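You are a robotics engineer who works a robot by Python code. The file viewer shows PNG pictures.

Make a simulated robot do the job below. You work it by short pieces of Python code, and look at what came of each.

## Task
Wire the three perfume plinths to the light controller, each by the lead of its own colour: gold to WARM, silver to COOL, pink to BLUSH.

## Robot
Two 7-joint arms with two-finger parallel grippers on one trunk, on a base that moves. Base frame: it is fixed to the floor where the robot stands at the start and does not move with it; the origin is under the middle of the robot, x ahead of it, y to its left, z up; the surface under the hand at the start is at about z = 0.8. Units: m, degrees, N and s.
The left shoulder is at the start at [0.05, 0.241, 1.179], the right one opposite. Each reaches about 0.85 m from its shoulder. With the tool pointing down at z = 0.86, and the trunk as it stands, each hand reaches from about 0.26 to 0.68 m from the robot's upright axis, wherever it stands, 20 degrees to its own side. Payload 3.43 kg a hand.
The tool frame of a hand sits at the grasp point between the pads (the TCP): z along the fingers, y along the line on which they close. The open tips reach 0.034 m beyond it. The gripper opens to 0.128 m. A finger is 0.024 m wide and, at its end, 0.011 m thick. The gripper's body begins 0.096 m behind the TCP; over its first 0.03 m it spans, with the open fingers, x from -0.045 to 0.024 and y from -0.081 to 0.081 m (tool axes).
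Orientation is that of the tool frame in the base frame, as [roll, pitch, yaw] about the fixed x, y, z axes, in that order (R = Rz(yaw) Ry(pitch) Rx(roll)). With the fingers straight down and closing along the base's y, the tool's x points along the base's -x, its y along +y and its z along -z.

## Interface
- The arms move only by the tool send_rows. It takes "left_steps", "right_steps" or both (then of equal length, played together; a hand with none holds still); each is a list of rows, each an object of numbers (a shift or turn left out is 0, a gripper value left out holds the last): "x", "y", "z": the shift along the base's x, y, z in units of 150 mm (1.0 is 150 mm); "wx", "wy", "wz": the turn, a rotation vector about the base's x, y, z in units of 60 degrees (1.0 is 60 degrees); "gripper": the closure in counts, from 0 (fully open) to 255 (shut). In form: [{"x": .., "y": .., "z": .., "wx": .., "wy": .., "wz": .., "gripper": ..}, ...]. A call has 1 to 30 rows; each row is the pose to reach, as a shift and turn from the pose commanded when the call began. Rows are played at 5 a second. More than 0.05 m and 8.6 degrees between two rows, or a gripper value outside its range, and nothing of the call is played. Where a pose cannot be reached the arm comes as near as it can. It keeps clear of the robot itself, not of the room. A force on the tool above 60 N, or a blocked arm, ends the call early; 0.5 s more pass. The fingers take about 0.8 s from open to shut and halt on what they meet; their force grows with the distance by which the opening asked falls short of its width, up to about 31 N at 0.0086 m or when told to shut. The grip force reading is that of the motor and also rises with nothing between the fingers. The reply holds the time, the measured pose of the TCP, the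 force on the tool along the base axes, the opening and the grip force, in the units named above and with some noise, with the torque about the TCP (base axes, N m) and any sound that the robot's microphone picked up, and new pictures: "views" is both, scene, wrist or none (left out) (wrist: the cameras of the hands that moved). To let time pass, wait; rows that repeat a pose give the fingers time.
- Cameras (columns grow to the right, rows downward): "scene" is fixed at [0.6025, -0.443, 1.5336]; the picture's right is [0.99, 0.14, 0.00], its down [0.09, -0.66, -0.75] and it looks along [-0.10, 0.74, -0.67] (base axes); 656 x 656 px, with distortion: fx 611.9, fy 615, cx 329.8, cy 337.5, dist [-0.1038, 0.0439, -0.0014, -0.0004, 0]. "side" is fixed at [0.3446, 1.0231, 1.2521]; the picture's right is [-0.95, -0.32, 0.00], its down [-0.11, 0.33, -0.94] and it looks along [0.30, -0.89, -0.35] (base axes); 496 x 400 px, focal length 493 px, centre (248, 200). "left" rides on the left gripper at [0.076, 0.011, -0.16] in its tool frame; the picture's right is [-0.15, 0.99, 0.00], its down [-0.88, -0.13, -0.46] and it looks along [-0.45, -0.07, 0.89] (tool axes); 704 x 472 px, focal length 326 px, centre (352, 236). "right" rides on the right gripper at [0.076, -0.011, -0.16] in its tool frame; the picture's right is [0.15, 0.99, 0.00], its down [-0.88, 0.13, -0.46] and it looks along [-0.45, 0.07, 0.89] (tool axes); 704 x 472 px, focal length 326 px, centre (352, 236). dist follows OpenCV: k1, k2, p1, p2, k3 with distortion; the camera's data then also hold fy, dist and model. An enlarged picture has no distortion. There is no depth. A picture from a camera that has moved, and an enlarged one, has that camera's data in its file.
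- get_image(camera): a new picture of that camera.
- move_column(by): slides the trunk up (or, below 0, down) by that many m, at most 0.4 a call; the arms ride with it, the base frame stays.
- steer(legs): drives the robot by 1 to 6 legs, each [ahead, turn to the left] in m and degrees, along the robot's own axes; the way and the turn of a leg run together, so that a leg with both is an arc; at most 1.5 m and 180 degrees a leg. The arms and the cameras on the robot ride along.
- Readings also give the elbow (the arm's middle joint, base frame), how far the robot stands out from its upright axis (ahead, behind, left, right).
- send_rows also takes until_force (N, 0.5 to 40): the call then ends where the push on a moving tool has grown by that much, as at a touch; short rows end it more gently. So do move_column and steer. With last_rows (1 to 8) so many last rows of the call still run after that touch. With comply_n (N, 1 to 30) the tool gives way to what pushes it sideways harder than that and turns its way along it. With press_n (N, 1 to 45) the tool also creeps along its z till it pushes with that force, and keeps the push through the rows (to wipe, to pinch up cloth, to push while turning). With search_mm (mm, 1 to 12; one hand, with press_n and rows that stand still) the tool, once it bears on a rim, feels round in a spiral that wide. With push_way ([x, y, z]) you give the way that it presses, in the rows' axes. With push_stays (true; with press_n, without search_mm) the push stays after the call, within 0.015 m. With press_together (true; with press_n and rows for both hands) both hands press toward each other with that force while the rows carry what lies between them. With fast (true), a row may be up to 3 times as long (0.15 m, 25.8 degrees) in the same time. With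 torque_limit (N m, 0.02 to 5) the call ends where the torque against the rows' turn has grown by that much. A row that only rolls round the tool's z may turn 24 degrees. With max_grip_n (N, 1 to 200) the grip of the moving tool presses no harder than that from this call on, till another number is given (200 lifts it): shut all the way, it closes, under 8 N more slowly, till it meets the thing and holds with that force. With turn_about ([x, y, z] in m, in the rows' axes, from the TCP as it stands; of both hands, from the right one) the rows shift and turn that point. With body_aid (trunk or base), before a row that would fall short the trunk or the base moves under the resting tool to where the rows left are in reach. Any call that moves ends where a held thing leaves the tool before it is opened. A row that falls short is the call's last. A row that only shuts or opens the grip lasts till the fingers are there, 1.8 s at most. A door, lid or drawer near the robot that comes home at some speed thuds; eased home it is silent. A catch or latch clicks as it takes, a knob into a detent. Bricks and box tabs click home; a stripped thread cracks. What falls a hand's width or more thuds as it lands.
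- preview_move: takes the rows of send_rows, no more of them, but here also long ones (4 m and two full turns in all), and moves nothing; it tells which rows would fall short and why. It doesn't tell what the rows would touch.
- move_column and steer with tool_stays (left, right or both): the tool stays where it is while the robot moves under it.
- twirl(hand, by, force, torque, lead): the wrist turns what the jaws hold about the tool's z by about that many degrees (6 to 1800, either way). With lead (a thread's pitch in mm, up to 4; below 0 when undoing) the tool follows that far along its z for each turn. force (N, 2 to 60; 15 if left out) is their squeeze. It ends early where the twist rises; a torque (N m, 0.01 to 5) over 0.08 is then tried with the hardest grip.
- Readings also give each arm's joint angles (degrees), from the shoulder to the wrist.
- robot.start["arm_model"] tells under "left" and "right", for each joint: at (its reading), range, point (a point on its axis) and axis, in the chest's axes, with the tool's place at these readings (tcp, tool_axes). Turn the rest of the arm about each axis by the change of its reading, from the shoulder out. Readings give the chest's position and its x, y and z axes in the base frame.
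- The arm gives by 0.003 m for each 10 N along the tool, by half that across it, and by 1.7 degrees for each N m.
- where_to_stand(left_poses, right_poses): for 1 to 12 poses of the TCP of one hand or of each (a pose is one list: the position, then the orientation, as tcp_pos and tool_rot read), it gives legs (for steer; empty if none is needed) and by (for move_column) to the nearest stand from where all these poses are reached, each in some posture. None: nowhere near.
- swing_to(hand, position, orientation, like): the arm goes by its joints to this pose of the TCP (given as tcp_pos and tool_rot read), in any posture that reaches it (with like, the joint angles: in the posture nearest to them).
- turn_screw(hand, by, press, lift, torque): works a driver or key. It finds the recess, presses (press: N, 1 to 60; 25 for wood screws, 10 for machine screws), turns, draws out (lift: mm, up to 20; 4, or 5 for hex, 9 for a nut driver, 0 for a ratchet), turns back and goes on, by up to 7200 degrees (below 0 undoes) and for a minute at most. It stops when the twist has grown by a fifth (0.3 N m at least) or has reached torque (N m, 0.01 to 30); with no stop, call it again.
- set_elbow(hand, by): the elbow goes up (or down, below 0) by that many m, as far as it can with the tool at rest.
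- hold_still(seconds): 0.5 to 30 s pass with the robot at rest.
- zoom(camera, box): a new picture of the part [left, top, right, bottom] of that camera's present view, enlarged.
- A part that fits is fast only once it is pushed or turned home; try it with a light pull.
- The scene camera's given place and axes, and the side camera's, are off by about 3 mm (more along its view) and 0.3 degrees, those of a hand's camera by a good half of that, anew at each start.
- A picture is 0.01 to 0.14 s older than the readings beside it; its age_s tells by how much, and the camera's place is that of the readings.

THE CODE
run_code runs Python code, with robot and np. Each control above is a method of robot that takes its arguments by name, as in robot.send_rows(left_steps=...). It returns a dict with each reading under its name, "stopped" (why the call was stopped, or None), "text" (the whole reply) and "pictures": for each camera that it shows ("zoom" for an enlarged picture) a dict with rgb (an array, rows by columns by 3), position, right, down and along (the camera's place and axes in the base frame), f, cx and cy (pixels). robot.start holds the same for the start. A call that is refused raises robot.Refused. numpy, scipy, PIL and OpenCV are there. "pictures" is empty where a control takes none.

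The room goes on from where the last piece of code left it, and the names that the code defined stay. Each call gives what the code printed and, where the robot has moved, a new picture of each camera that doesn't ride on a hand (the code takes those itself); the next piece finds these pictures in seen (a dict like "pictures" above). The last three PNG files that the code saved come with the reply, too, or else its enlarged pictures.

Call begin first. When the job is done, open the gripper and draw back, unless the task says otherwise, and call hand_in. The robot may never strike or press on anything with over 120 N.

Request:
begin()

```text
The code runs in /workdir/runs/start0.
time: 0.0
left_tcp_pos: [0.4233, 0.4353, 1.0923]
left_tool_rot: [179.9, 0.1, -180.0]
left_wrist_force: [0.0, 0.7, 0.6]
left_moment: [0.01, 0.0, -0.01]
left_grip_width: 0.1279
left_gripper_force: 0.0
left_joint angles: [-21.1, 123.1, 22.9, 93.5, 120.5, -86.6, 15.3]
left_elbow: [0.1332, 0.4986, 1.3369]
right_tcp_pos: [0.3708, 0.0386, 1.1388]
right_tool_rot: [180.0, 0.0, -180.0]
right_wrist_force: [-0.4, -1.1, -0.1]
right_moment: [0.0, -0.02, -0.04]
right_grip_width: 0.1281
right_gripper_force: 0.1
right_joint angles: [108.7, 4.6, -75.2, 87.6, 108.7, -106.3, 88.2]
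right_elbow: [0.3415, -0.2466, 1.2859]
trunk travel left (down, up): [-0.35, 0.051]
robot x, y, heading: [0.004, -0.0008, -0.0]
stands out: [0.47, 0.28, 0.565, 0.305]
chest position: [0.0002, -0.0003, 1.1786]
chest axes: [[1.0, 0.0, 0.0], [0.0, 1.0, 0.0], [0.0, 0.0, 1.0]]
at 0 s; pictures: scene, side
```

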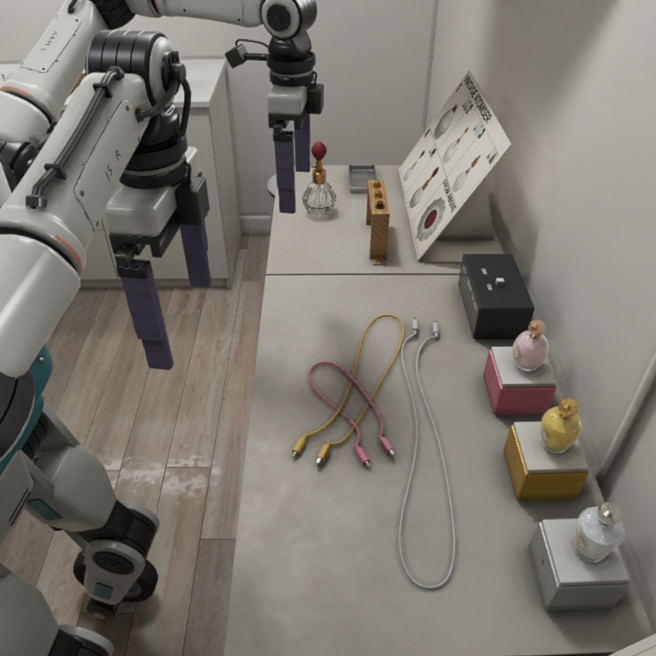

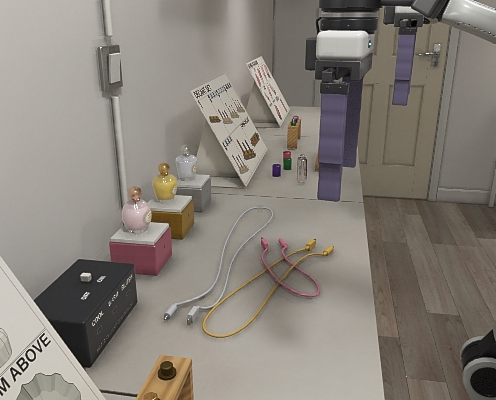

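```python
from PIL import Image
import cv2
def save(p,name):
    Image.fromarray(p['rgb']).save(name)
print({k:v for k,v in robot.start.items() if k not in('pictures','text')})
r=robot.zoom(camera='scene',box=[270,290,480,500]); save(r['pictures']['zoom'],'z1.png')
print({k:v for k,v in r['pictures']['zoom'].items() if k!='rgb'}, r['pictures']['zoom']['rgb'].shape)
r=robot.zoom(camera='side',box=[20,140,230,380]); save(r['pictures']['zoom'],'z2.png')
r=robot.get_image(camera='right'); save(r['pictures']['right'],'z3.png')
print({k:v for k,v in r['pictures']['right'].items() if k!='rgb'})
```

```text
{'stopped': None, 'time': 0.0, 'left_tcp_pos': [0.4233, 0.4353, 1.0923], 'left_tool_rot': [179.9, 0.1, -180.0], 'left_wrist_force': [0.0, 0.7, 0.6], 'left_moment': [0.01, 0.0, -0.01], 'left_grip_width': 0.1279, 'left_gripper_force': 0.0, 'left_joint angles': [-21.1, 123.1, 22.9, 93.5, 120.5, -86.6, 15.3], 'left_elbow': [0.1332, 0.4986, 1.3369], 'right_tcp_pos': [0.3708, 0.0386, 1.1388], 'right_tool_rot': [180.0, 0.0, -180.0], 'right_wrist_force': [-0.4, -1.1, -0.1], 'right_moment': [0.0, -0.02, -0.04], 'right_grip_width': 0.1281, 'right_gripper_force': 0.1, 'right_joint angles': [108.7, 4.6, -75.2, 87.6, 108.7, -106.3, 88.2], 'right_elbow': [0.3415, -0.2466, 1.2859], 'trunk travel left (down, up)': [-0.35, 0.051], 'robot x, y, heading': [0.004, -0.0008, -0.0], 'stands out': [0.47, 0.28, 0.565, 0.305], 'chest position': [0.0002, -0.0003, 1.1786], 'chest axes': [[1.0, 0.0, 0.0], [0.0, 1.0, 0.0], [0.0, 0.0, 1.0]], 'arm_model': {'left': {'at': [-21.12, 123.1, 22.86, 93.46, 120.49, -86.58, 15.29], 'range': [[-66.0, 170.0], [-23.0, 147.0], [-147.0, 147.0], [2.0, 144.0], [-164.0, 164.0], [-115.0, 115.0], [-172.0, 172.0]], 'point': [[0.05, 0.1768, 0.0], [0.05, 0.2412, 0.0], [0.0683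, 0.3191, 0.0474], [0.1305, 0.4966, 0.1573], [0.2281, 0.4879, 0.1618], [0.4246, 0.4344, 0.1497], [0.4246, 0.4344, 0.0947]], 'axis': [[0.0, -1.0, 0.0], [0.9328, 0.0, -0.3603], [-0.1967, -0.8377, -0.5094], [0.0842, 0.5032, -0.8601], [-0.9632, 0.2623, 0.0592], [-0.2628, -0.9648, -0.0003], [-0.0006, -0.0002, 1.0]], 'slides': [False, False, False, False, False, False, False], 'tcp': [0.4247, 0.4344, -0.0863], 'tool_axes': [[-1.0, -0.001, -0.0006], [-0.001, 1.0, 0.0002], [0.0006, 0.0002, -1.0]]}, 'right': {'at': [108.74, 4.59, -75.19, 87.58, 108.74, -106.26, 88.16], 'range': [[-66.0, 170.0], [-23.0, 147.0], [-147.0, 147.0], [2.0, 144.0], [-164.0, 164.0], [-115.0, 115.0], [-172.0, 172.0]], 'point': [[0.05, -0.1767, 0.0], [0.05, -0.2411, 0.0], [0.1378, -0.2486, 0.0298], [0.3424, -0.2467, 0.1046], [0.3643, -0.157, 0.1377], [0.3706, 0.0388, 0.1948], [0.3706, 0.0388, 0.1398]], 'axis': [[0.0, -1.0, 0.0], [0.3213, 0.0, -0.947], [0.9439, -0.08, 0.3203], [-0.33, -0.2547, 0.909], [0.031, 0.9595, 0.2801], [0.9995, -0.0324, 0.0003], [0.0003, 0.0001, -1.0]], 'slides': [False, False, False, False, False, False, False], 'tcp': [0.3707, 0.0388, -0.0412], 'tool_axes': [[-1.0, 0.0003, -0.0003], [0.0003, 1.0, 0.0001], [0.0003, 0.0001, -1.0]]}}}
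{'position': array([ 0.6025, -0.443 ,  1.5336]), 'right': array([0.9907, 0.136 , 0.    ]), 'down': array([ 0.0905, -0.6594, -0.7464]), 'along': array([-0.1015,  0.7394, -0.6656]), 'f': 1887.3, 'cx': 186.0, 'cy': 148.2, 'age_s': 0.125} (656, 656, 3)
{'position': array([0.2947, 0.0274, 1.2972]), 'right': array([-0.1468,  0.9892,  0.0014]), 'down': array([0.8808, 0.13  , 0.4553]), 'along': array([ 0.4501,  0.068 , -0.8904]), 'f': 325.9, 'cx': 352.0, 'cy': 236.0, 'age_s': 0.128}
at 0 s; pictures: z1.png, z2.png, z3.png
```

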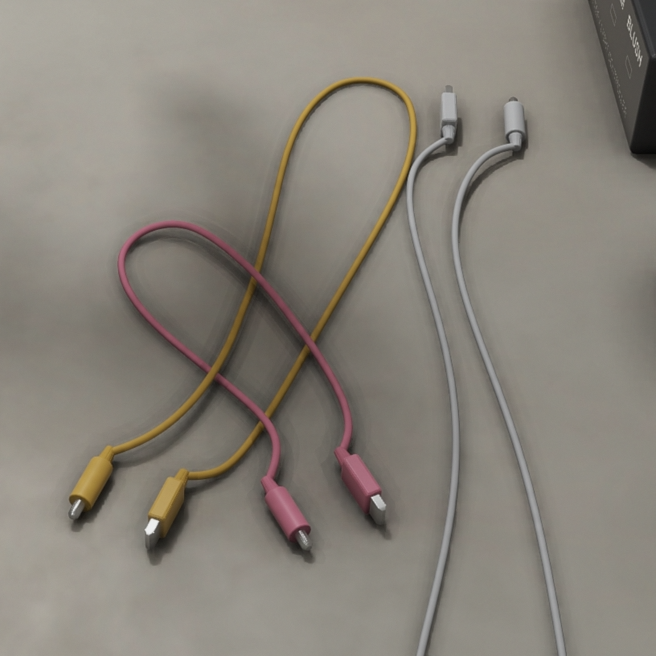

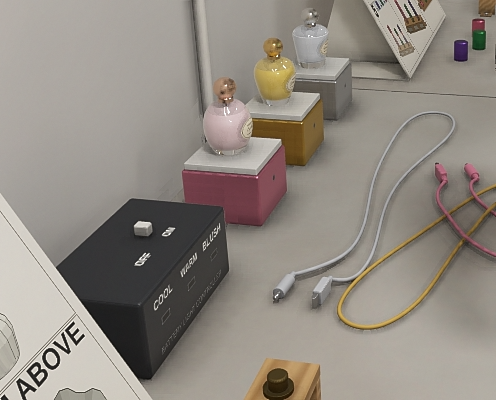

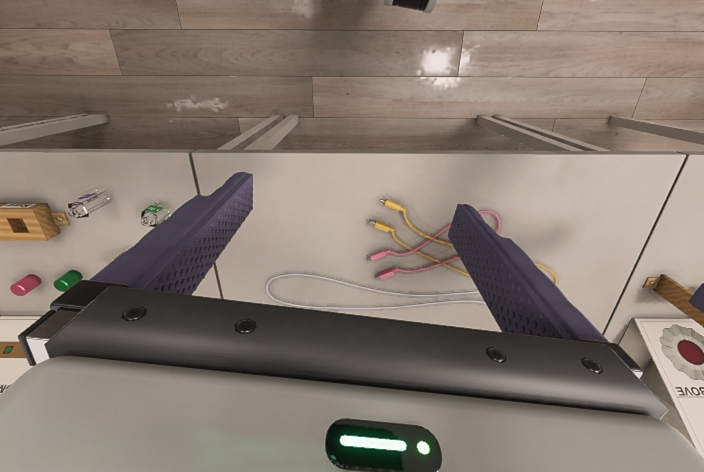

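```python
def Z(cam,box,name):
    r=robot.zoom(camera=cam,box=box); p=r['pictures']['zoom']; save(p,name); return p
a=Z('scene',[283,405,403,485],'z1.png')
b=Z('side',[65,270,165,370],'z2.png')
c=Z('side',[105,165,225,285],'z3.png')
```

```text
at 0 s; pictures: z1.png, z2.png, z3.png
```

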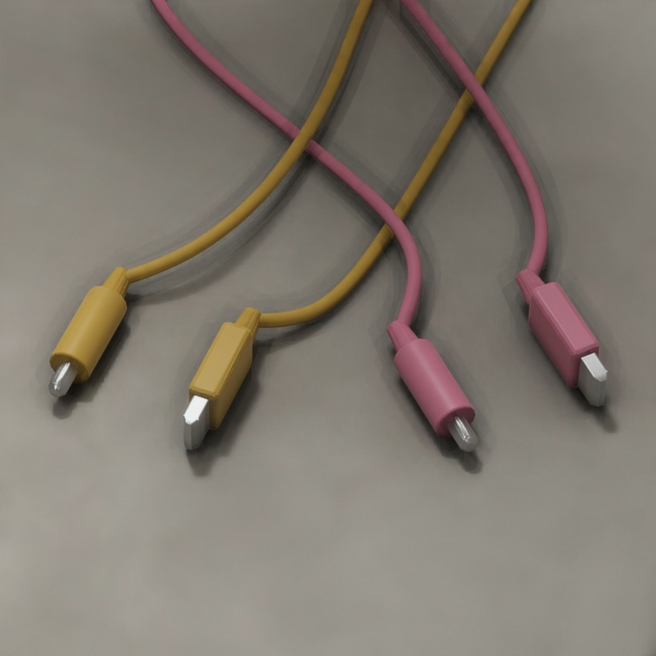

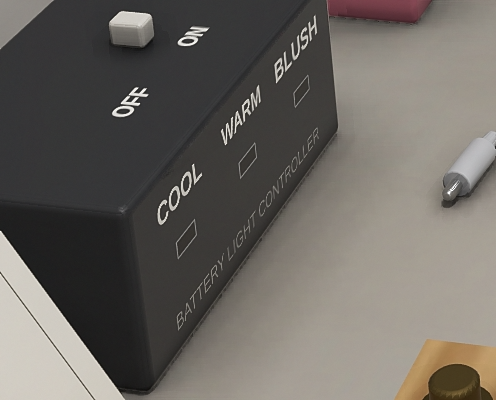

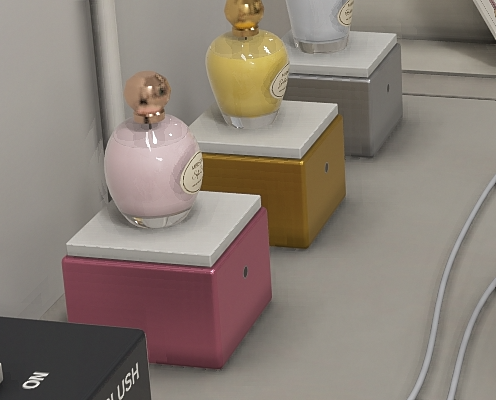

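```python
d=Z('scene',[400,245,520,365],'z1.png')
e=Z('scene',[470,340,610,510],'z2.png')
f=Z('scene',[510,490,650,630],'z3.png')
```

```text
at 0 s; pictures: z1.png, z2.png, z3.png
```

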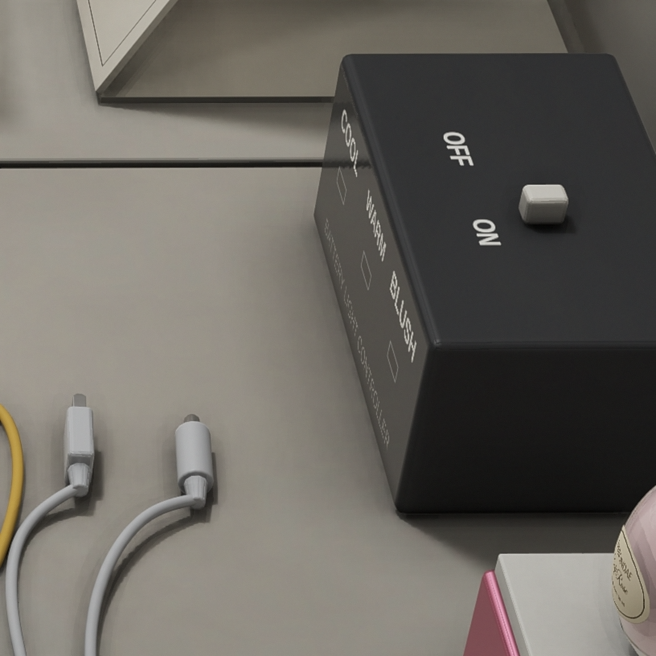

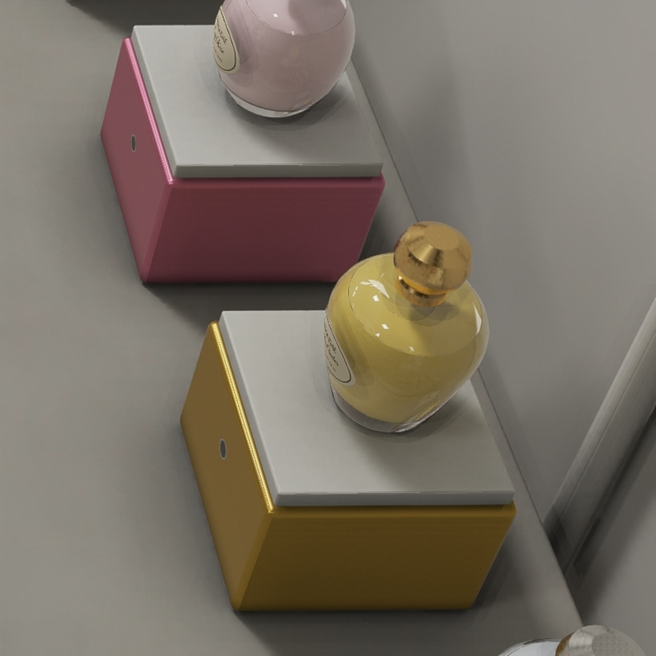

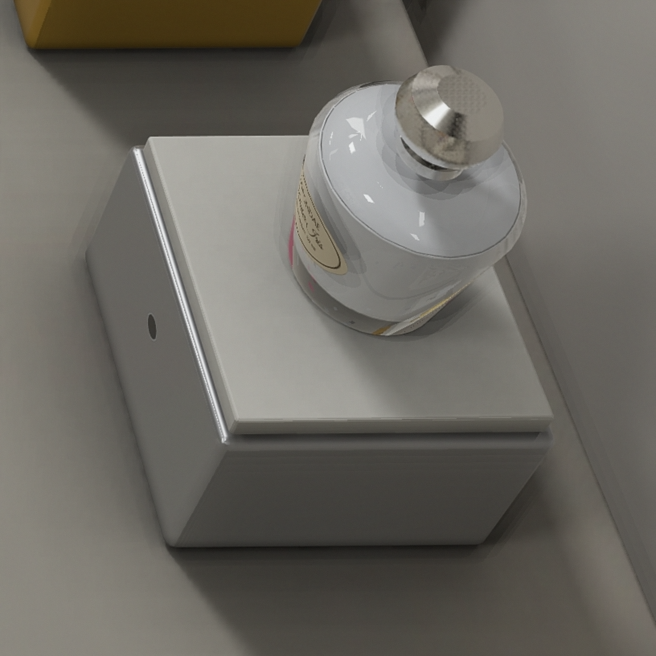

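```python
from scipy.spatial.transform import Rotation as Rot
def ray(p,u,v):
    x=(u-p['cx'])/p['f']; y=(v-p['cy'])/p.get('fy',p['f'])
    if p.get('dist') is not None:
        K=np.eye(3)
        x,y=cv2.undistortPoints(np.array([[[x,y]]],float),K,np.array(p['dist'],float))[0,0]
    d=np.array(p['along'])+x*np.array(p['right'])+y*np.array(p['down'])
    return np.array(p['position'],float),d/np.linalg.norm(d)
def onz(p,u,v,z):
    o,d=ray(p,u,v); return o+d*(z-o[2])/d[2]
def tri(*obs):
    A=np.zeros((3,3));b=np.zeros(3);rs=[]
    for p,u,v in obs:
        o,d=ray(p,u,v); M=np.eye(3)-np.outer(d,d);A+=M;b+=M@o;rs.append((o,M))
    X=np.linalg.solve(A,b)
    return X,[round(float(np.linalg.norm(M@(X-o))),4) for o,M in rs]
def proj(p,X):
    q=np.array(X)-np.array(p['position']); z=q@p['along']
    return np.array([p['cx']+p['f']*(q@p['right'])/z,p['cy']+p['f']*(q@p['down'])/z])
np.set_printoptions(precision=4,suppress=True)
print('COOL',tri((d,341,186),(b,186.5,239)))
print('WARM',tri((d,365.5,270),(b,248,160)))
print('BLUSH',tri((d,392.5,360),(b,301.5,91)))
print('pink',tri((e,133,143),(c,245.5,272)))
print('gold',tri((e,223,448.5),(c,326.5,167)))
print('silver',tri((f,152,326),(c,388,88.5)))
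print('ctrl corner bot far',tri((d,398,513),(b,339,132)))
print('ctrl corner bot near',tri((d,314,216),(b,153,392)))
print('ctrl corner top near',tri((d,344,55),(b,125,209)))
print('silver barrel tip',tri((d,193,416),(b,449,194)))
for n,(u,v) in dict(gb=(88,333),gf=(222,360),pb=(434,386),pf=(564,330)).items(): print(n,onz(a,u,v,0.806))
print(seen.keys() if 'seen' in globals() else None)
```

```text
COOL (array([0.728 , 0.5338, 0.838 ]), [0.0008, 0.0008])
WARM (array([0.7349, 0.4844, 0.8386]), [0.0006, 0.0006])
BLUSH (array([0.742 , 0.4354, 0.8389]), [0.0004, 0.0004])
pink (array([0.7662, 0.2676, 0.8394]), [0.0002, 0.0002])
gold (array([0.789 , 0.11  , 0.8404]), [0.0001, 0.0001])
silver (array([ 0.8118, -0.0468,  0.8404]), [0.0005, 0.0005])
ctrl corner bot far (array([0.7482, 0.4029, 0.7995]), [0.0002, 0.0002])
ctrl corner bot near (array([0.724 , 0.5671, 0.7994]), [0.0002, 0.0002])
ctrl corner top near (array([0.7251, 0.5663, 0.872 ]), [0.0009, 0.0009])
silver barrel tip (array([0.679 , 0.4367, 0.8056]), [0.0004, 0.0004])
gb [0.479  0.1182 0.806 ]
gf [0.5168 0.1141 0.806 ]
pb [0.5749 0.1132 0.806 ]
pf [0.6085 0.137  0.806 ]
dict_keys(['scene', 'side'])
at 0 s; pictures: none, as the robot has not moved
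```

```python
S=seen['scene']; SD=seen['side']
print({k:v for k,v in S.items() if k!='rgb'})
ang=np.degrees(np.arctan2(0.8118-0.728,0.5338+0.0468)); print(ang)
N=np.array([np.cos(np.radians(ang)),np.sin(np.radians(ang)),0]); T=np.array([-N[1],N[0],0]); UP=np.array([0,0,1.])
def nt(p): p=np.array(p); return np.array([p@N,p@T,p[2]])
def W(n,t,z): return n*N+t*T+z*UP
for uv in [(265,275),(225,650),(247,450)]: print('edge',nt(onz(S,*uv,0.8)))
print('wall edge',nt(onz(e,580,620,0.8)),nt(onz(f,650,630,0.8)))
print('wheel',nt(onz(S,157,575,0.08)),nt(onz(S,100,612,0.05)))
print('plinth gold bottom corners',nt(onz(e,235,610,0.8)),nt(onz(e,470,607,0.8)),nt(onz(e,181,422,0.8)))
print('gold bottle top',nt(tri((e,434,243),(c,245,-8))[0]), 'pink top',nt(tri((c,149,76),(S,537,324))[0]))
print('plinth top',nt(tri((e,176,166),(c,261,195))[0]))
for k,uv in dict(gb_back=(108,290),gb_front=(71,366),gb_tip=(59,392)).items(): print(k,nt(onz(a,*uv,0.8065)))
for k,uv in dict(gf_back=(236,324),gf_front=(203,392),gf_tip=(191,420)).items(): print(k,nt(onz(a,*uv,0.816)))
r=robot.get_image(camera='left'); save(r['pictures']['left'],'z1.png')
g=Z('side',[300,90,400,210],'z2.png')
g=Z('scene',[110,200,230,380],'z3.png')
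```

```text
{'position': array([ 0.6025, -0.443 ,  1.5336]), 'right': array([0.9907, 0.136 , 0.    ]), 'down': array([ 0.0905, -0.6594, -0.7464]), 'along': array([-0.1015,  0.7394, -0.6656]), 'f': 611.9, 'cx': 329.8, 'cy': 337.5, 'fy': 615.0, 'dist': array([-0.1038,  0.0439, -0.0014, -0.0004,  0.    ]), 'model': 'radial', 'age_s': 0.125}
8.212979508765017
edge [0.4081 0.4892 0.8   ]
edge [ 0.4126 -0.2475  0.8   ]
edge [0.4127 0.0463 0.8   ]
wall edge [ 0.9248 -0.0515  0.8   ] [ 0.9236 -0.2287  0.8   ]
wheel [0.1009 0.209  0.08  ] [-0.0325  0.1236  0.05  ]
plinth gold bottom corners [ 0.7994 -0.0464  0.8   ] [ 0.8862 -0.0457  0.8   ] [0.7985 0.0395 0.8   ]
gold bottle top [ 0.845  -0.006   0.9565] pink top [0.8451 0.1538 0.954 ]
plinth top [0.7998 0.1132 0.8692]
gb_back [0.4961 0.0631 0.8065]
gb_front [0.4867 0.0369 0.8065]
gb_tip [0.4838 0.0282 0.8065]
gf_back [0.5317 0.0435 0.816 ]
gf_front [0.5228 0.0208 0.816 ]
gf_tip [0.5197 0.0116 0.816 ]
at 0 s; pictures: z1.png, z2.png, z3.png
```

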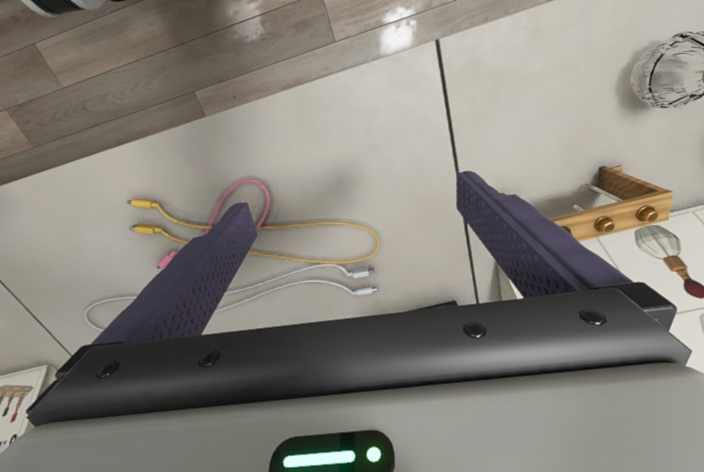

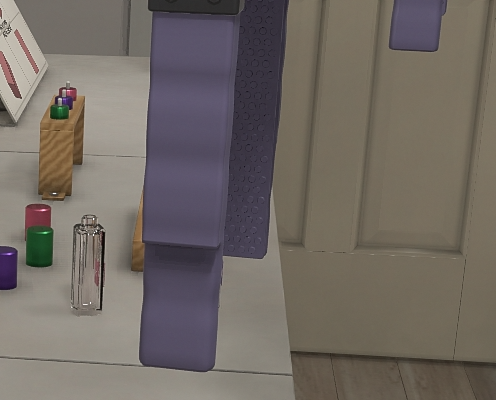

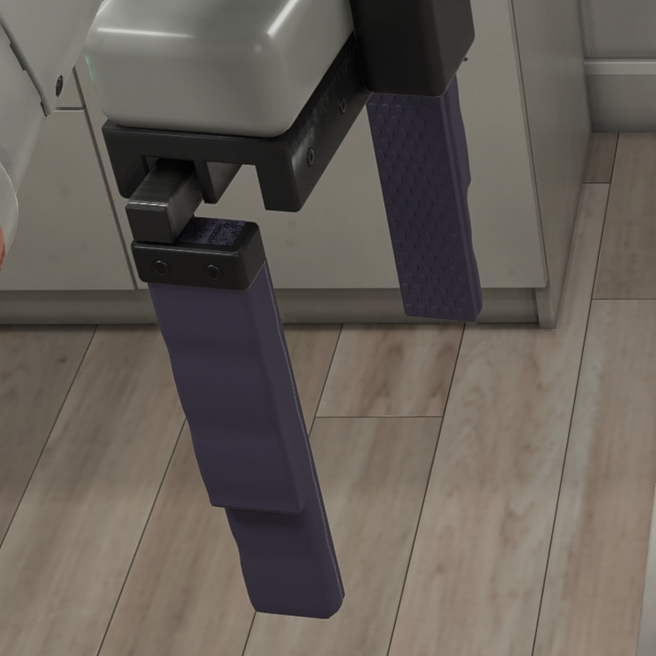

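```python
last={'r':robot.start}
def Rm(rpy): return Rot.from_euler('xyz',rpy,degrees=True).as_matrix()
def rpy(R): return Rot.from_matrix(R).as_euler('xyz',degrees=True)
def upd(r):
    if 'left_tcp_pos' in r: last['r']=r
    return r
def pose(h):
    r=last['r']; return np.array(r[h+'_tcp_pos']),Rm(r[h+'_tool_rot'])
def show(h=None):
    r=last['r']
    for k in ([h] if h else ['left','right']):
        p,R=pose(k); F=np.array(r[k+'_wrist_force'])
        print(k,'ntz',nt(p),'rpy',r[k+'_tool_rot'],'F(ntz)',nt(F).round(1),'M',nt(r[k+'_moment']).round(2),'w',r[k+'_grip_width'],'gf',r[k+'_gripper_force'],'q',r[k+'_joint angles'])
    if r.get('stopped'): print('STOPPED',r['stopped'])
def row(dp=(0,0,0),w=(0,0,0),g=None):
    o=dict(x=dp[0]/0.15,y=dp[1]/0.15,z=dp[2]/0.15,wx=w[0]/60,wy=w[1]/60,wz=w[2]/60)
    o={k:float(v) for k,v in o.items()}
    if g is not None: o['gripper']=float(g)
    return o
def mkrows(dp,w,step=0.03,astep=7,g=None,n=None):
    dp=np.array(dp,float);w=np.array(w,float)
    n=n or max(1,int(np.ceil(max(np.linalg.norm(dp)/step,np.linalg.norm(w)/astep))))
    return [row(dp*(i+1)/n,w*(i+1)/n,g) for i in range(n)]
def send(h,rows,**kw):
    return upd(robot.send_rows(**{h+'_steps':rows},**kw))
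def rel(h,dp=(0,0,0),w=(0,0,0),g=None,step=0.03,astep=7,n=None,**kw):
    dp=np.array(dp,float);w=np.array(w,float)
    m=n or max(1,int(np.ceil(max(np.linalg.norm(dp)/step,np.linalg.norm(w)/astep))))
    k=int(np.ceil(m/30))
    for i in range(k):
        r=send(h,mkrows(dp/k,w/k,g=g,n=int(np.ceil(m/k))),**kw)
        if r['stopped']: print('STOPPED:',r['stopped']); break
    return r
def delta(h,P,R):
    p0,R0=pose(h)
    dp=np.zeros(3) if P is None else np.array(P)-p0
    w=np.zeros(3) if R is None else Rot.from_matrix(R@R0.T).as_rotvec(degrees=True)
    return dp,w
def go(h,P=None,R=None,**kw):
    dp,w=delta(h,P,R); return rel(h,dp,w,**kw)
def prev(h,P=None,R=None):
    dp,w=delta(h,P,R); rows=mkrows(dp,w,step=0.04,astep=8)
    if len(rows)>30: rows=mkrows(dp,w,n=30)
    r=robot.preview_move(**{h+'_steps':rows}); print(r['text']); return r
def toolR(az=0,lean=0,roll=0):
    # az: heading (deg from N) of the forward direction (-tool x); lean: fingers point forward; roll about forward axis
    f=np.cos(np.radians(az))*N+np.sin(np.radians(az))*T; s=np.cross(UP,f)
    R=np.column_stack([-f,s,-UP])
    R=Rot.from_rotvec(-s*np.radians(lean)).as_matrix()@R
    return Rot.from_rotvec(f*np.radians(roll)).as_matrix()@R
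def G(w): return float(np.clip(255*(1-w/0.128),0,255))
def img(cam,name=None):
    p=robot.get_image(camera=cam)['pictures'][cam]
    if name: save(p,name)
    return p
print(toolR(0,20))
r=rel('right',w=[0,35,0]); show('right'); print(r['text'])
p=img('right','z1.png')
```

```text
[[-0.9301 -0.1429  0.3385]
 [-0.1342  0.9897  0.0489]
 [-0.342  -0.     -0.9397]]
right ntz [ 0.3719 -0.014   1.1373] rpy [-179.7, -35.0, 179.9] F(ntz) [ 0.5 -0.4  0.4] M [-0.02  0.02 -0.01] w 0.1281 gf 0.0 q [107.2, -2.7, -88.0, 56.3, 137.3, -115.3, 71.2]
time: 1.5
left_tcp_pos: [0.4232, 0.4354, 1.092]
left_tool_rot: [179.9, 0.1, -180.0]
left_wrist_force: [0.6, -1.2, 1.0]
left_moment: [0.0, 0.01, 0.03]
left_grip_width: 0.1279
left_gripper_force: 0.0
left_joint angles: [-21.2, 123.0, 22.8, 93.6, 120.4, -86.4, 15.4]
left_elbow: [0.1347, 0.494, 1.3382]
right_tcp_pos: [0.3701, 0.0393, 1.1373]
right_tool_rot: [-179.7, -35.0, 179.9]
right_wrist_force: [0.5, -0.3, 0.4]
right_moment: [-0.02, 0.02, -0.01]
right_grip_width: 0.1281
right_gripper_force: 0.0
right_joint angles: [107.2, -2.7, -88.0, 56.3, 137.3, -115.3, 71.2]
right_elbow: [0.3456, -0.2068, 1.2715]
right joints allow a turn about the tool's z of: [110.0, -240.0]
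trunk travel left (down, up): [-0.35, 0.051]
robot x, y, heading: [0.004, -0.0008, -0.0]
stands out: [0.561, 0.28, 0.566, 0.294]
chest position: [0.0001, 0.0004, 1.1802]
chest axes: [[1.0, 0.0, 0.0001], [0.0, 1.0, 0.0], [-0.0001, 0.0, 1.0]]
at 2 s; pictures: scene, side, z1.png
```

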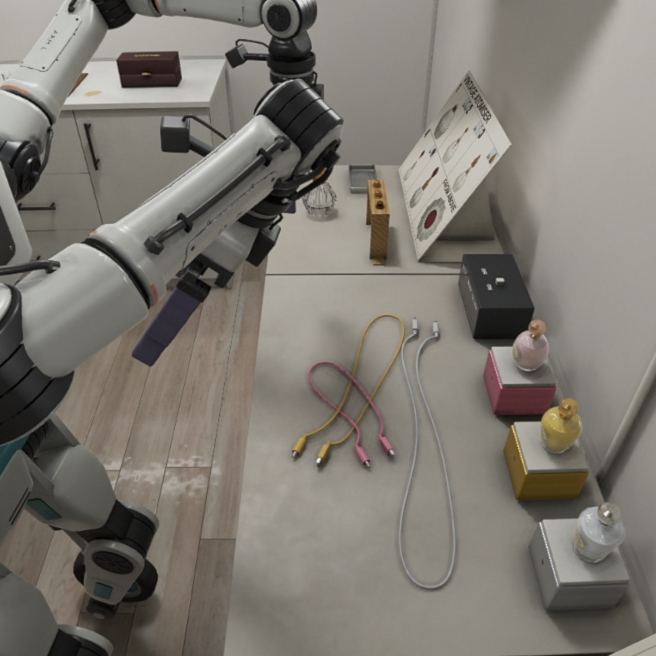

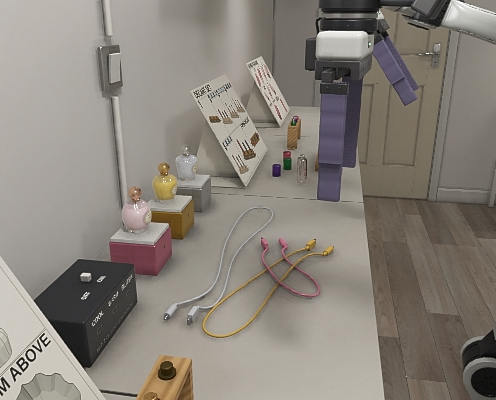

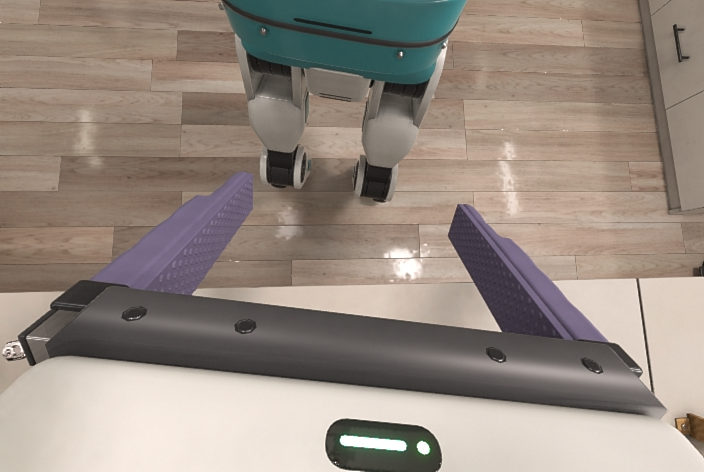

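```python
print('teal front',onz(p,340,68,0.7),onz(p,340,68,0.8),'wheel',onz(p,372,200,0.08))
r=rel('right',w=[0,-35,0])
R0=Rm([180,0,180])
prev('right',[0.38,-0.2,1.1],R0)
prev('left',[0.38,0.25,1.1],R0)
go('right',[0.38,-0.2,1.1],R0); go('left',[0.38,0.25,1.1],R0); show()
```

```text
teal front [-0.0292  0.0021  0.7   ] [0.0407 0.0066 0.8   ] wheel [0.0696 0.1675 0.08  ]
every row is in reach
every row is in reach
left ntz [0.4122 0.1922 1.0985] rpy [179.8, 0.0, -179.9] F(ntz) [-0.5  0.3  1.2] M [-0.02  0.03  0.01] w 0.1279 gf 0.2 q [-25.2, 135.9, 39.2, 114.2, 129.1, -78.3, 45.8]
right ntz [ 0.347  -0.2525  1.0992] rpy [-179.9, 0.2, 179.8] F(ntz) [-0.3 -0.4 -0.1] M [0.   0.01 0.  ] w 0.1281 gf 0.2 q [116.0, 49.1, -90.8, 113.8, 113.3, -100.1, 66.9]
at 7 s; pictures: scene, side
```

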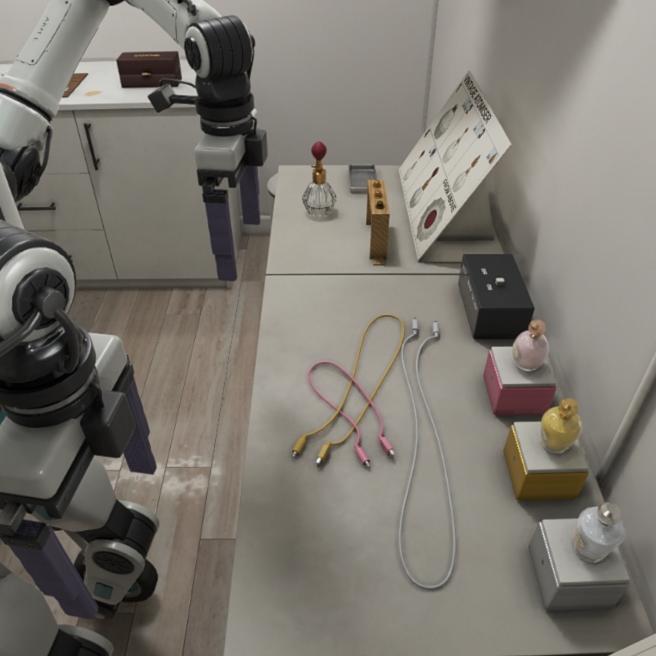

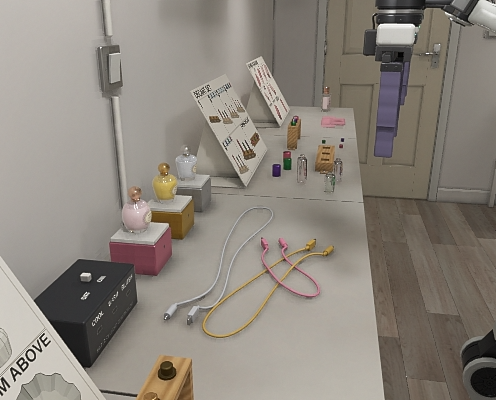

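```python
r=upd(robot.steer(legs=[[0,38.8],[0.216,0],[0,-30.6]])); print(r['text']); show()
```

```text
time: 12.4
left_tcp_pos: [0.5073, 0.4372, 1.0966]
left_tool_rot: [-180.0, 0.0, -171.6]
left_wrist_force: [-1.0, -0.5, -0.2]
left_moment: [0.02, -0.02, -0.02]
left_grip_width: 0.1279
left_gripper_force: 0.1
left_joint angles: [-25.0, 135.6, 39.1, 114.3, 129.2, -78.4, 45.5]
left_elbow: [0.2569, 0.6037, 1.3813]
right_tcp_pos: [0.5713, -0.0083, 1.1]
right_tool_rot: [-179.9, -0.1, -172.1]
right_wrist_force: [-0.7, 0.1, 0.9]
right_moment: [0.0, 0.02, 0.0]
right_grip_width: 0.1281
right_gripper_force: 0.0
right_joint angles: [116.0, 49.1, -90.7, 113.7, 113.3, -100.3, 67.0]
right_elbow: [0.4746, -0.2849, 1.2768]
trunk travel left (down, up): [-0.351, 0.05]
robot x, y, heading: [0.1658, 0.1364, 8.2]
stands out: [0.429, 0.28, 0.523, 0.522]
chest position: [0.1655, 0.1353, 1.1783]
chest axes: [[0.9895, 0.1445, 0.0], [-0.1445, 0.9895, 0.0002], [0.0, -0.0002, 1.0]]
left ntz [0.5646 0.3602 1.0966] rpy [-180.0, 0.0, -171.6] F(ntz) [-1.1 -0.4 -0.2] M [ 0.02 -0.02 -0.02] w 0.1279 gf 0.1 q [-25.0, 135.6, 39.1, 114.3, 129.2, -78.4, 45.5]
right ntz [ 0.5643 -0.0898  1.1   ] rpy [-179.9, -0.1, -172.1] F(ntz) [-0.7  0.2  0.9] M [0.   0.02 0.  ] w 0.1281 gf 0.0 q [116.0, 49.1, -90.7, 113.7, 113.3, -100.3, 67.0]
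at 12 s; pictures: scene, side
```

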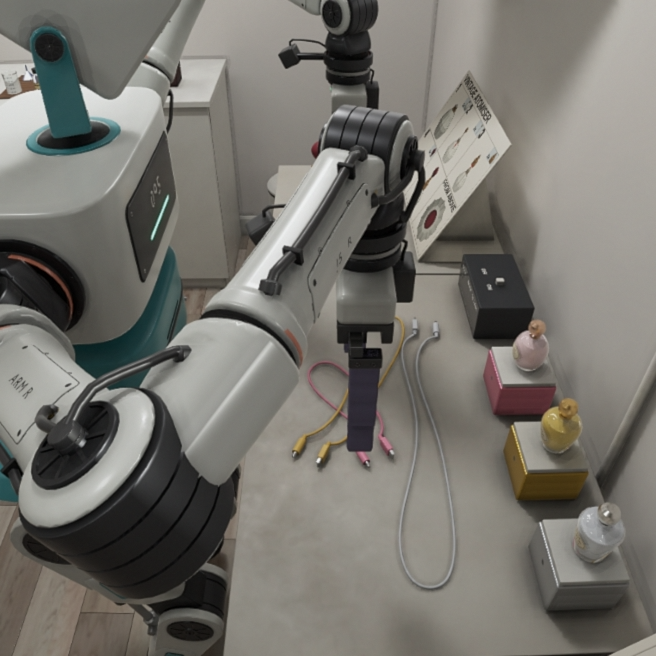

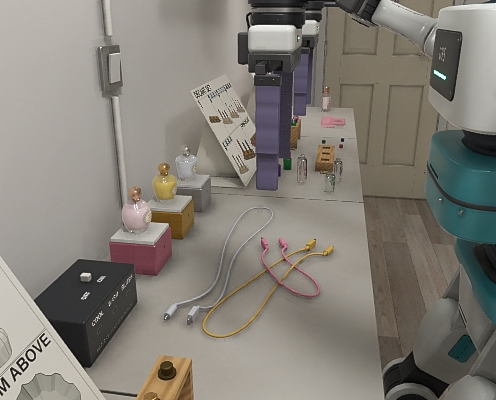

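```python
prev('left',W(0.735,0.375,0.88),toolR(0,40))
prev('left',W(0.78,0.375,0.87),toolR(0,0))
prev('right',W(0.78,-0.16,0.87),toolR(0,0))
prev('right',W(0.78,0.156,0.87),toolR(0,0))
prev('right',W(0.49,0.05,0.84),toolR(-110,0))
prev('right',W(0.49,0.05,0.84),toolR(70,0))
prev('left',W(0.52,0.03,0.84),toolR(-110,0))
```

```text
every row is in reach
left hand would fall short: row 7, 8 (row 7: joint 1, 2 at its end (1 is at the shoulder); short by 0.039 m and 0.0 degrees; another posture of the arm reaches the last pose; with body_aid the robot looks for a place from which the rows are in reach)
every row is in reach
right hand would fall short: row 10 (row 10: the arm would meet the robot's body; short by 0.016 m and 0.0 degrees; no clear posture reaches the last pose from here; it does with the base 0.1 m ahead and 0.0 to the left; it does with the tool turned by [12.0, -9.0, 0.0] degrees about the base axes; with body_aid the robot looks for a place from which the rows are in reach)
right hand would fall short: row 12, 13, 14 (row 12: joint 3, 7 at its end (1 is at the shoulder); short by 0.008 m and 3.0 degrees; another posture of the arm reaches the last pose; with body_aid the robot looks for a place from which the rows are in reach)
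every row is in reach
left hand would fall short: row 7, 8, 9, 10, 11, 12, 13, 14 (row 7: joint 1, 2 at its end (1 is at the shoulder); short by 0.03 m and 8.0 degrees; another posture of the arm reaches the last pose; with body_aid the robot looks for a place from which the rows are in reach)
at 12 s; pictures: scene, side
```

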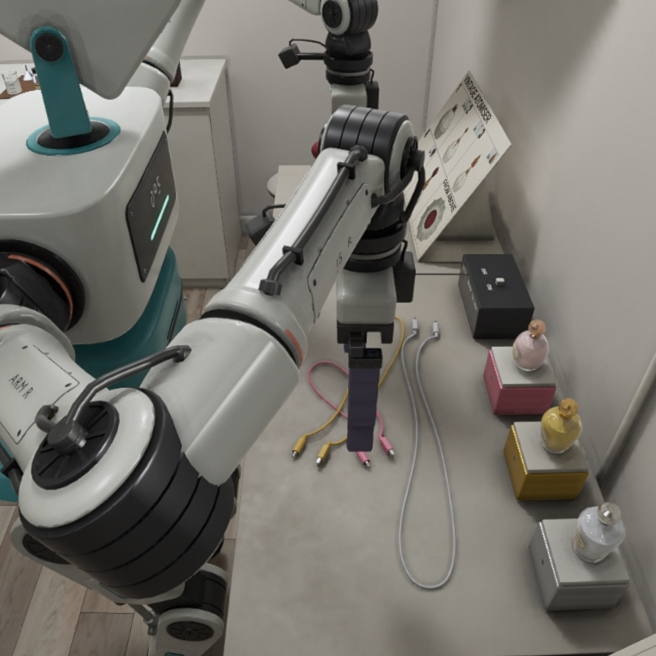

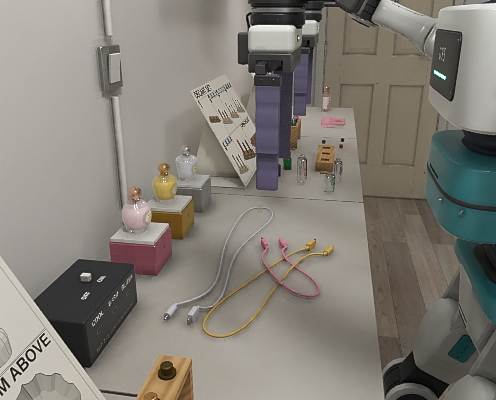

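```python
from scipy.optimize import least_squares
AM=robot.start['arm_model']
def chest():
    r=last['r']; return np.array(r['chest position']),np.array(r['chest axes']).T
def fk(h,q,pts=False,ch=None):
    m=AM[h]; R=np.eye(3); t=np.zeros(3); P=[]
    for i in range(7):
        ax=np.array(m['axis'][i]); ax=ax/np.linalg.norm(ax); pt=np.array(m['point'][i])
        P.append(R@pt+t)
        Ri=Rot.from_rotvec(ax*np.radians(q[i]-m['at'][i])).as_matrix()
        t=R@(pt-Ri@pt)+t; R=R@Ri
    c,C=ch or chest()
    p=C@(R@np.array(m['tcp'])+t)+c; Rt=C@R@np.array(m['tool_axes']).T
    if pts: return p,Rt,[C@x+c for x in P]
    return p,Rt
for h in ['left','right']:
    p,R=fk(h,last['r'][h+'_joint angles']); print(p,pose(h)[0],rpy(R))
print(nt(fk('left',last['r']['right_joint angles'])[0]),rpy(fk('left',last['r']['right_joint angles'])[1]))
def ik(h,P,R,q0,wq=0.0005,ch=None):
    rg=np.array(AM[h]['range']); lo=rg[:,0]+3; hi=rg[:,1]-3
    q0=np.clip(np.array(q0,float),lo+.1,hi-.1)
    def res(q,wq):
        p,Rt=fk(h,q,ch=ch); return np.r_[(p-P)*10,Rot.from_matrix(Rt@R.T).as_rotvec()*2,wq*(q-q0)]
    s=least_squares(res,q0,bounds=(lo,hi),args=(wq,))
    s=least_squares(res,s.x,bounds=(lo,hi),args=(wq/30,))
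    e=res(s.x,0); return s.x.round(1),round(np.linalg.norm(e[:3])/10,4),round(np.degrees(np.linalg.norm(e[3:6])/2),1)
qR=last['r']['right_joint angles']
for nm,h,P,R in [('cur','left',*pose('left')),('ctrl','left',W(0.78,0.375,0.87),toolR(0,0)),('ctrl20','left',W(0.77,0.375,0.87),toolR(0,20)),('look','left',W(0.735,0.375,0.88),toolR(0,40)),
   ('goldflat','left',W(0.52,0.03,0.84),toolR(-110,0)),('pinkflat','left',W(0.62,0.05,0.84),toolR(-60,0)),('silvflat','left',W(0.68,0.33,0.84),toolR(90,0)),
   ('goldb','right',W(0.49,0.05,0.84),toolR(-110,0)),('pinkb','right',W(0.585,0.03,0.84),toolR(-60,0)),('silvb','right',W(0.72,0.32,0.84),toolR(90,0)),('pinkS','right',W(0.78,0.156,0.87),toolR(0,0)),('pinkS','left',W(0.78,0.156,0.87),toolR(0,0))]:
    q,e1,e2=ik(h,P,R,qR); print(nm,h,q,e1,e2,'elbow',nt(fk(h,q,True)[2][3]))
```

```text
[0.506  0.4363 1.0966] [0.5073 0.4372 1.0966] [ 179.9629    0.0436 -171.6884]
[ 0.5704 -0.008   1.0988] [ 0.5713 -0.0083  1.1   ] [-179.9053    0.1116 -172.0928]
[0.5627 0.3113 1.0989] [ 179.8861    0.1163 -171.2957]
cur left [ 115.8   56.9  -91.1  113.9  111.6 -102.8   59.4] 0.0 0.0 elbow [0.3999 0.6005 1.2589]
ctrl left [  88.7   30.3 -103.1   58.1   96.4  -77.7   27.2] 0.0 0.0 elbow [0.5097 0.4916 1.1675]
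ctrl20 left [  90.5   45.  -106.5   88.4   75.2  -59.9   49.3] 0.0 0.0 elbow [0.4651 0.5576 1.1747]
look left [  83.8   57.9 -105.   112.9   38.   -55.9   75.6] 0.0 0.0 elbow [0.4117 0.6042 1.1536]
goldflat left [  87.9   -2.8 -106.6   94.6   86.4  -73.8  -11.9] 0.0 0.0 elbow [0.541  0.3178 1.1613]
pinkflat left [  86.7   -0.7 -105.    77.3   90.   -74.7   18.3] 0.0 0.0 elbow [0.5416 0.329  1.1553]
silvflat left [  87.9   40.3 -105.6   90.1   88.3  -73.1  140.2] 0.0 0.0 elbow [0.4809 0.5378 1.1638]
goldb right [ 122.7   -1.  -144.   111.8  136.1  -35.1  169. ] 0.02 12.6 elbow [ 0.5028 -0.1132  1.332 ]
pinkb right [  84.9   27.  -103.   105.8   81.3  -76.6  140.4] 0.0 0.0 elbow [ 0.5172 -0.2537  1.1484]
silvb right [ 76.8 -20.  -90.   40.2  77.6 -71.2 -28.8] 0.0387 12.3 elbow [ 0.5103 -0.0055  1.1133]
pinkS right [ 82.4 -20.  -89.9  14.9  85.4 -82.2  35.2] 0.0048 1.6 elbow [ 0.5153 -0.0055  1.1407]
pinkS left [  87.2   -0.1 -103.    40.8   98.1  -79.4   40.3] 0.0 0.0 elbow [0.5421 0.3321 1.1587]
at 12 s; pictures: none, as the robot has not moved
```

```python
P=W(0.54,0.33,1.12);R=toolR(0,0)
q,e1,e2=ik('left',P,R,qR); print(q,e1,e2)
r=upd(robot.swing_to(hand='left',position=P.tolist(),orientation=rpy(R).tolist(),like=q.tolist())); show('left')
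```

```text
[ 119.    53.3  -88.7  116.4  117.  -103.7   66.5] 0.0 0.0
left ntz [0.5391 0.331  1.1201] rpy [179.8, -0.1, -171.7] F(ntz) [-0.7  0.1  0.7] M [-0.02  0.01  0.02] w 0.1279 gf 0.1 q [116.1, 53.0, -85.7, 116.6, 116.1, -105.0, 67.7]
at 17 s; pictures: scene, side
```

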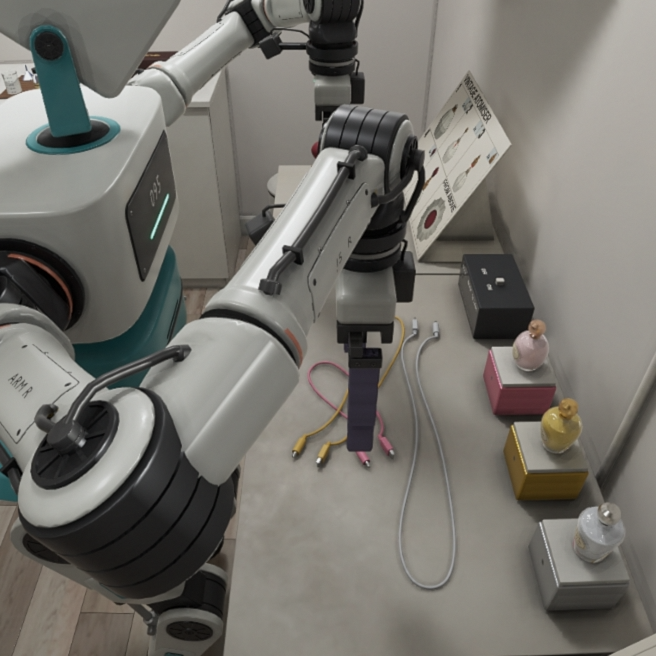

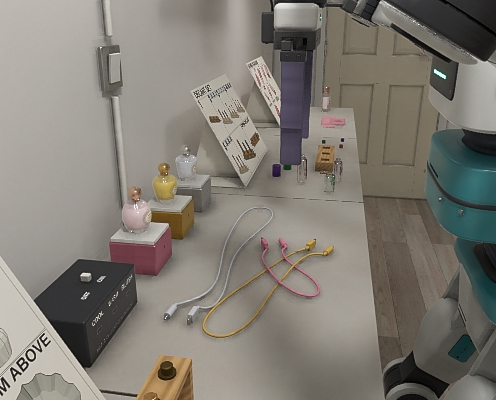

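```python
prev('right',W(0.42,-0.33,1.05),toolR(0,0))
prev('left',W(0.735,0.375,0.88),toolR(0,40))
go('right',W(0.42,-0.33,1.05),toolR(0,0))
go('left',W(0.70,0.375,0.95),toolR(0,40)); go('left',W(0.735,0.375,0.88),toolR(0,40)); show()
L1=img('left','z1.png')
def ZX(cam,X,half,name,p=None):
    p=p or img(cam); u,v=proj(p,X); H,Wd=p['rgb'].shape[:2]
    hv=half*H/Wd
    u=np.clip(u,half,Wd-half); v=np.clip(v,hv,H-hv)
    return Z(cam,[int(round(u-half)),int(round(v-hv)),int(round(u+half)),int(round(v+hv))],name)
L1z=ZX('left',W(0.7965,0.375,0.839),110,'z2.png')
L1zz=ZX('left',W(0.7965,0.375,0.839),40,'z3.png')
```

```text
every row is in reach
every row is in reach
left ntz [0.7318 0.3747 0.8803] rpy [179.9, 40.2, -171.8] F(ntz) [ 0.7 -0.4 -0.1] M [-0.01 -0.03  0.  ] w 0.1279 gf 0.0 q [82.2, 58.3, -103.8, 113.7, 36.5, -56.6, 76.0]
right ntz [ 0.4185 -0.3288  1.0486] rpy [-179.8, -0.1, -172.1] F(ntz) [-0.2 -0.3  0.6] M [-0.01  0.   -0.01] w 0.1281 gf 0.1 q [114.1, 106.6, -85.6, 130.5, 103.3, -115.3, 26.9]
at 23 s; pictures: scene, side, z1.png, z2.png, z3.png
```

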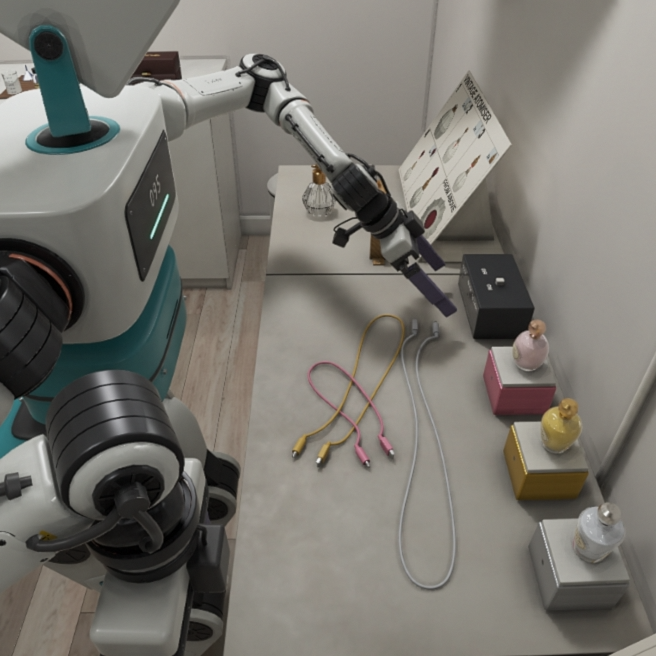

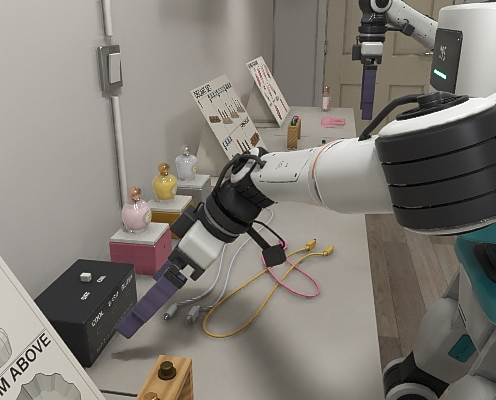

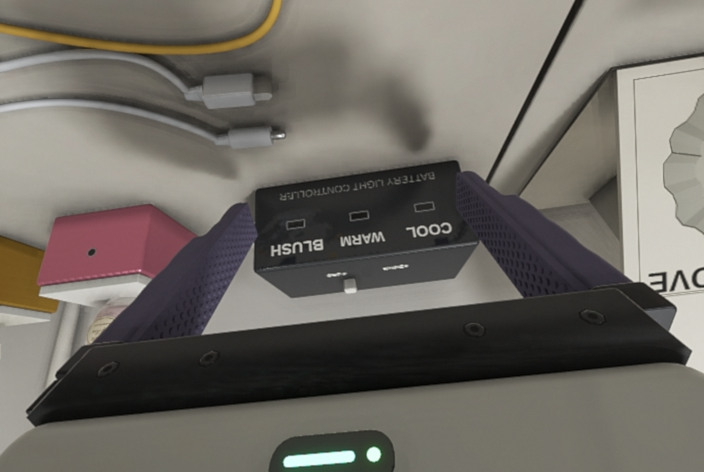

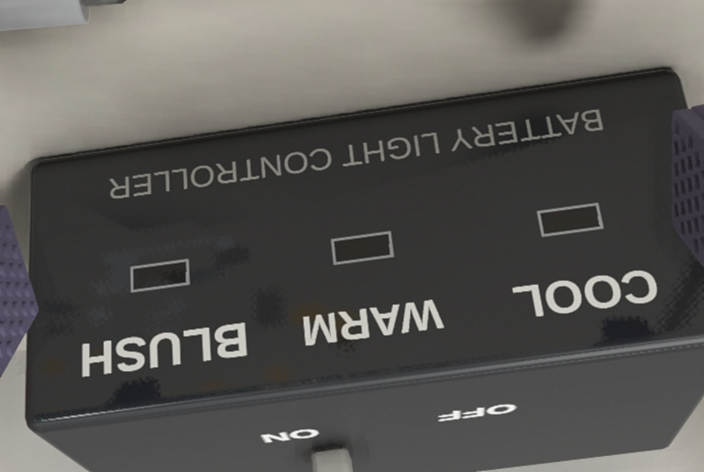

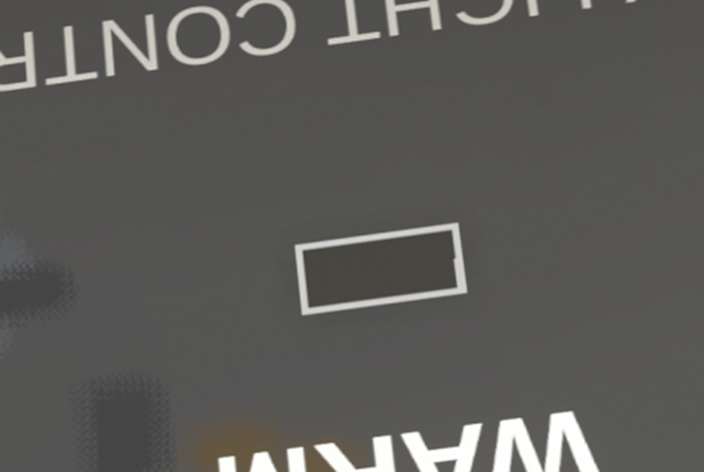

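```python
def onn(p,u,v,n):
    o,d=ray(p,u,v); return o+d*(n-o@N)/(d@N)
for uv in [(295,244),(458,222),(467,293),(302,316),(302,249),(453,229),(460,288),(308,309)]: print(nt(onn(L1zz,*uv,0.7965)))
for uv in [(160,275),(362,248),(570,220)]: print(nt(onn(L1z,*uv,0.7965)))
print(nt(tri((L1z,160,275),(d,392.5,360),(b,301.5,91))[0]),tri((L1z,160,275),(d,392.5,360),(b,301.5,91))[1])
s1=Z('left',[175,60,305,160],'z1.png')
s2=Z('side',[155,290,215,338],'z2.png')
s3=Z('scene',[283,440,338,480],'z3.png')
```

```text
[0.7965 0.3701 0.8389]
[0.7965 0.3847 0.839 ]
[0.7965 0.3847 0.846 ]
[0.7965 0.3701 0.846 ]
[0.7965 0.3707 0.8395]
[0.7965 0.3842 0.8396]
[0.7965 0.3841 0.8454]
[0.7965 0.3707 0.8454]
[0.7965 0.3275 0.8423]
[0.7965 0.3773 0.8425]
[0.7965 0.4272 0.8426]
[0.7969 0.326  0.8399] [0.0022, 0.0018, 0.0005]
at 23 s; pictures: z1.png, z2.png, z3.png
```

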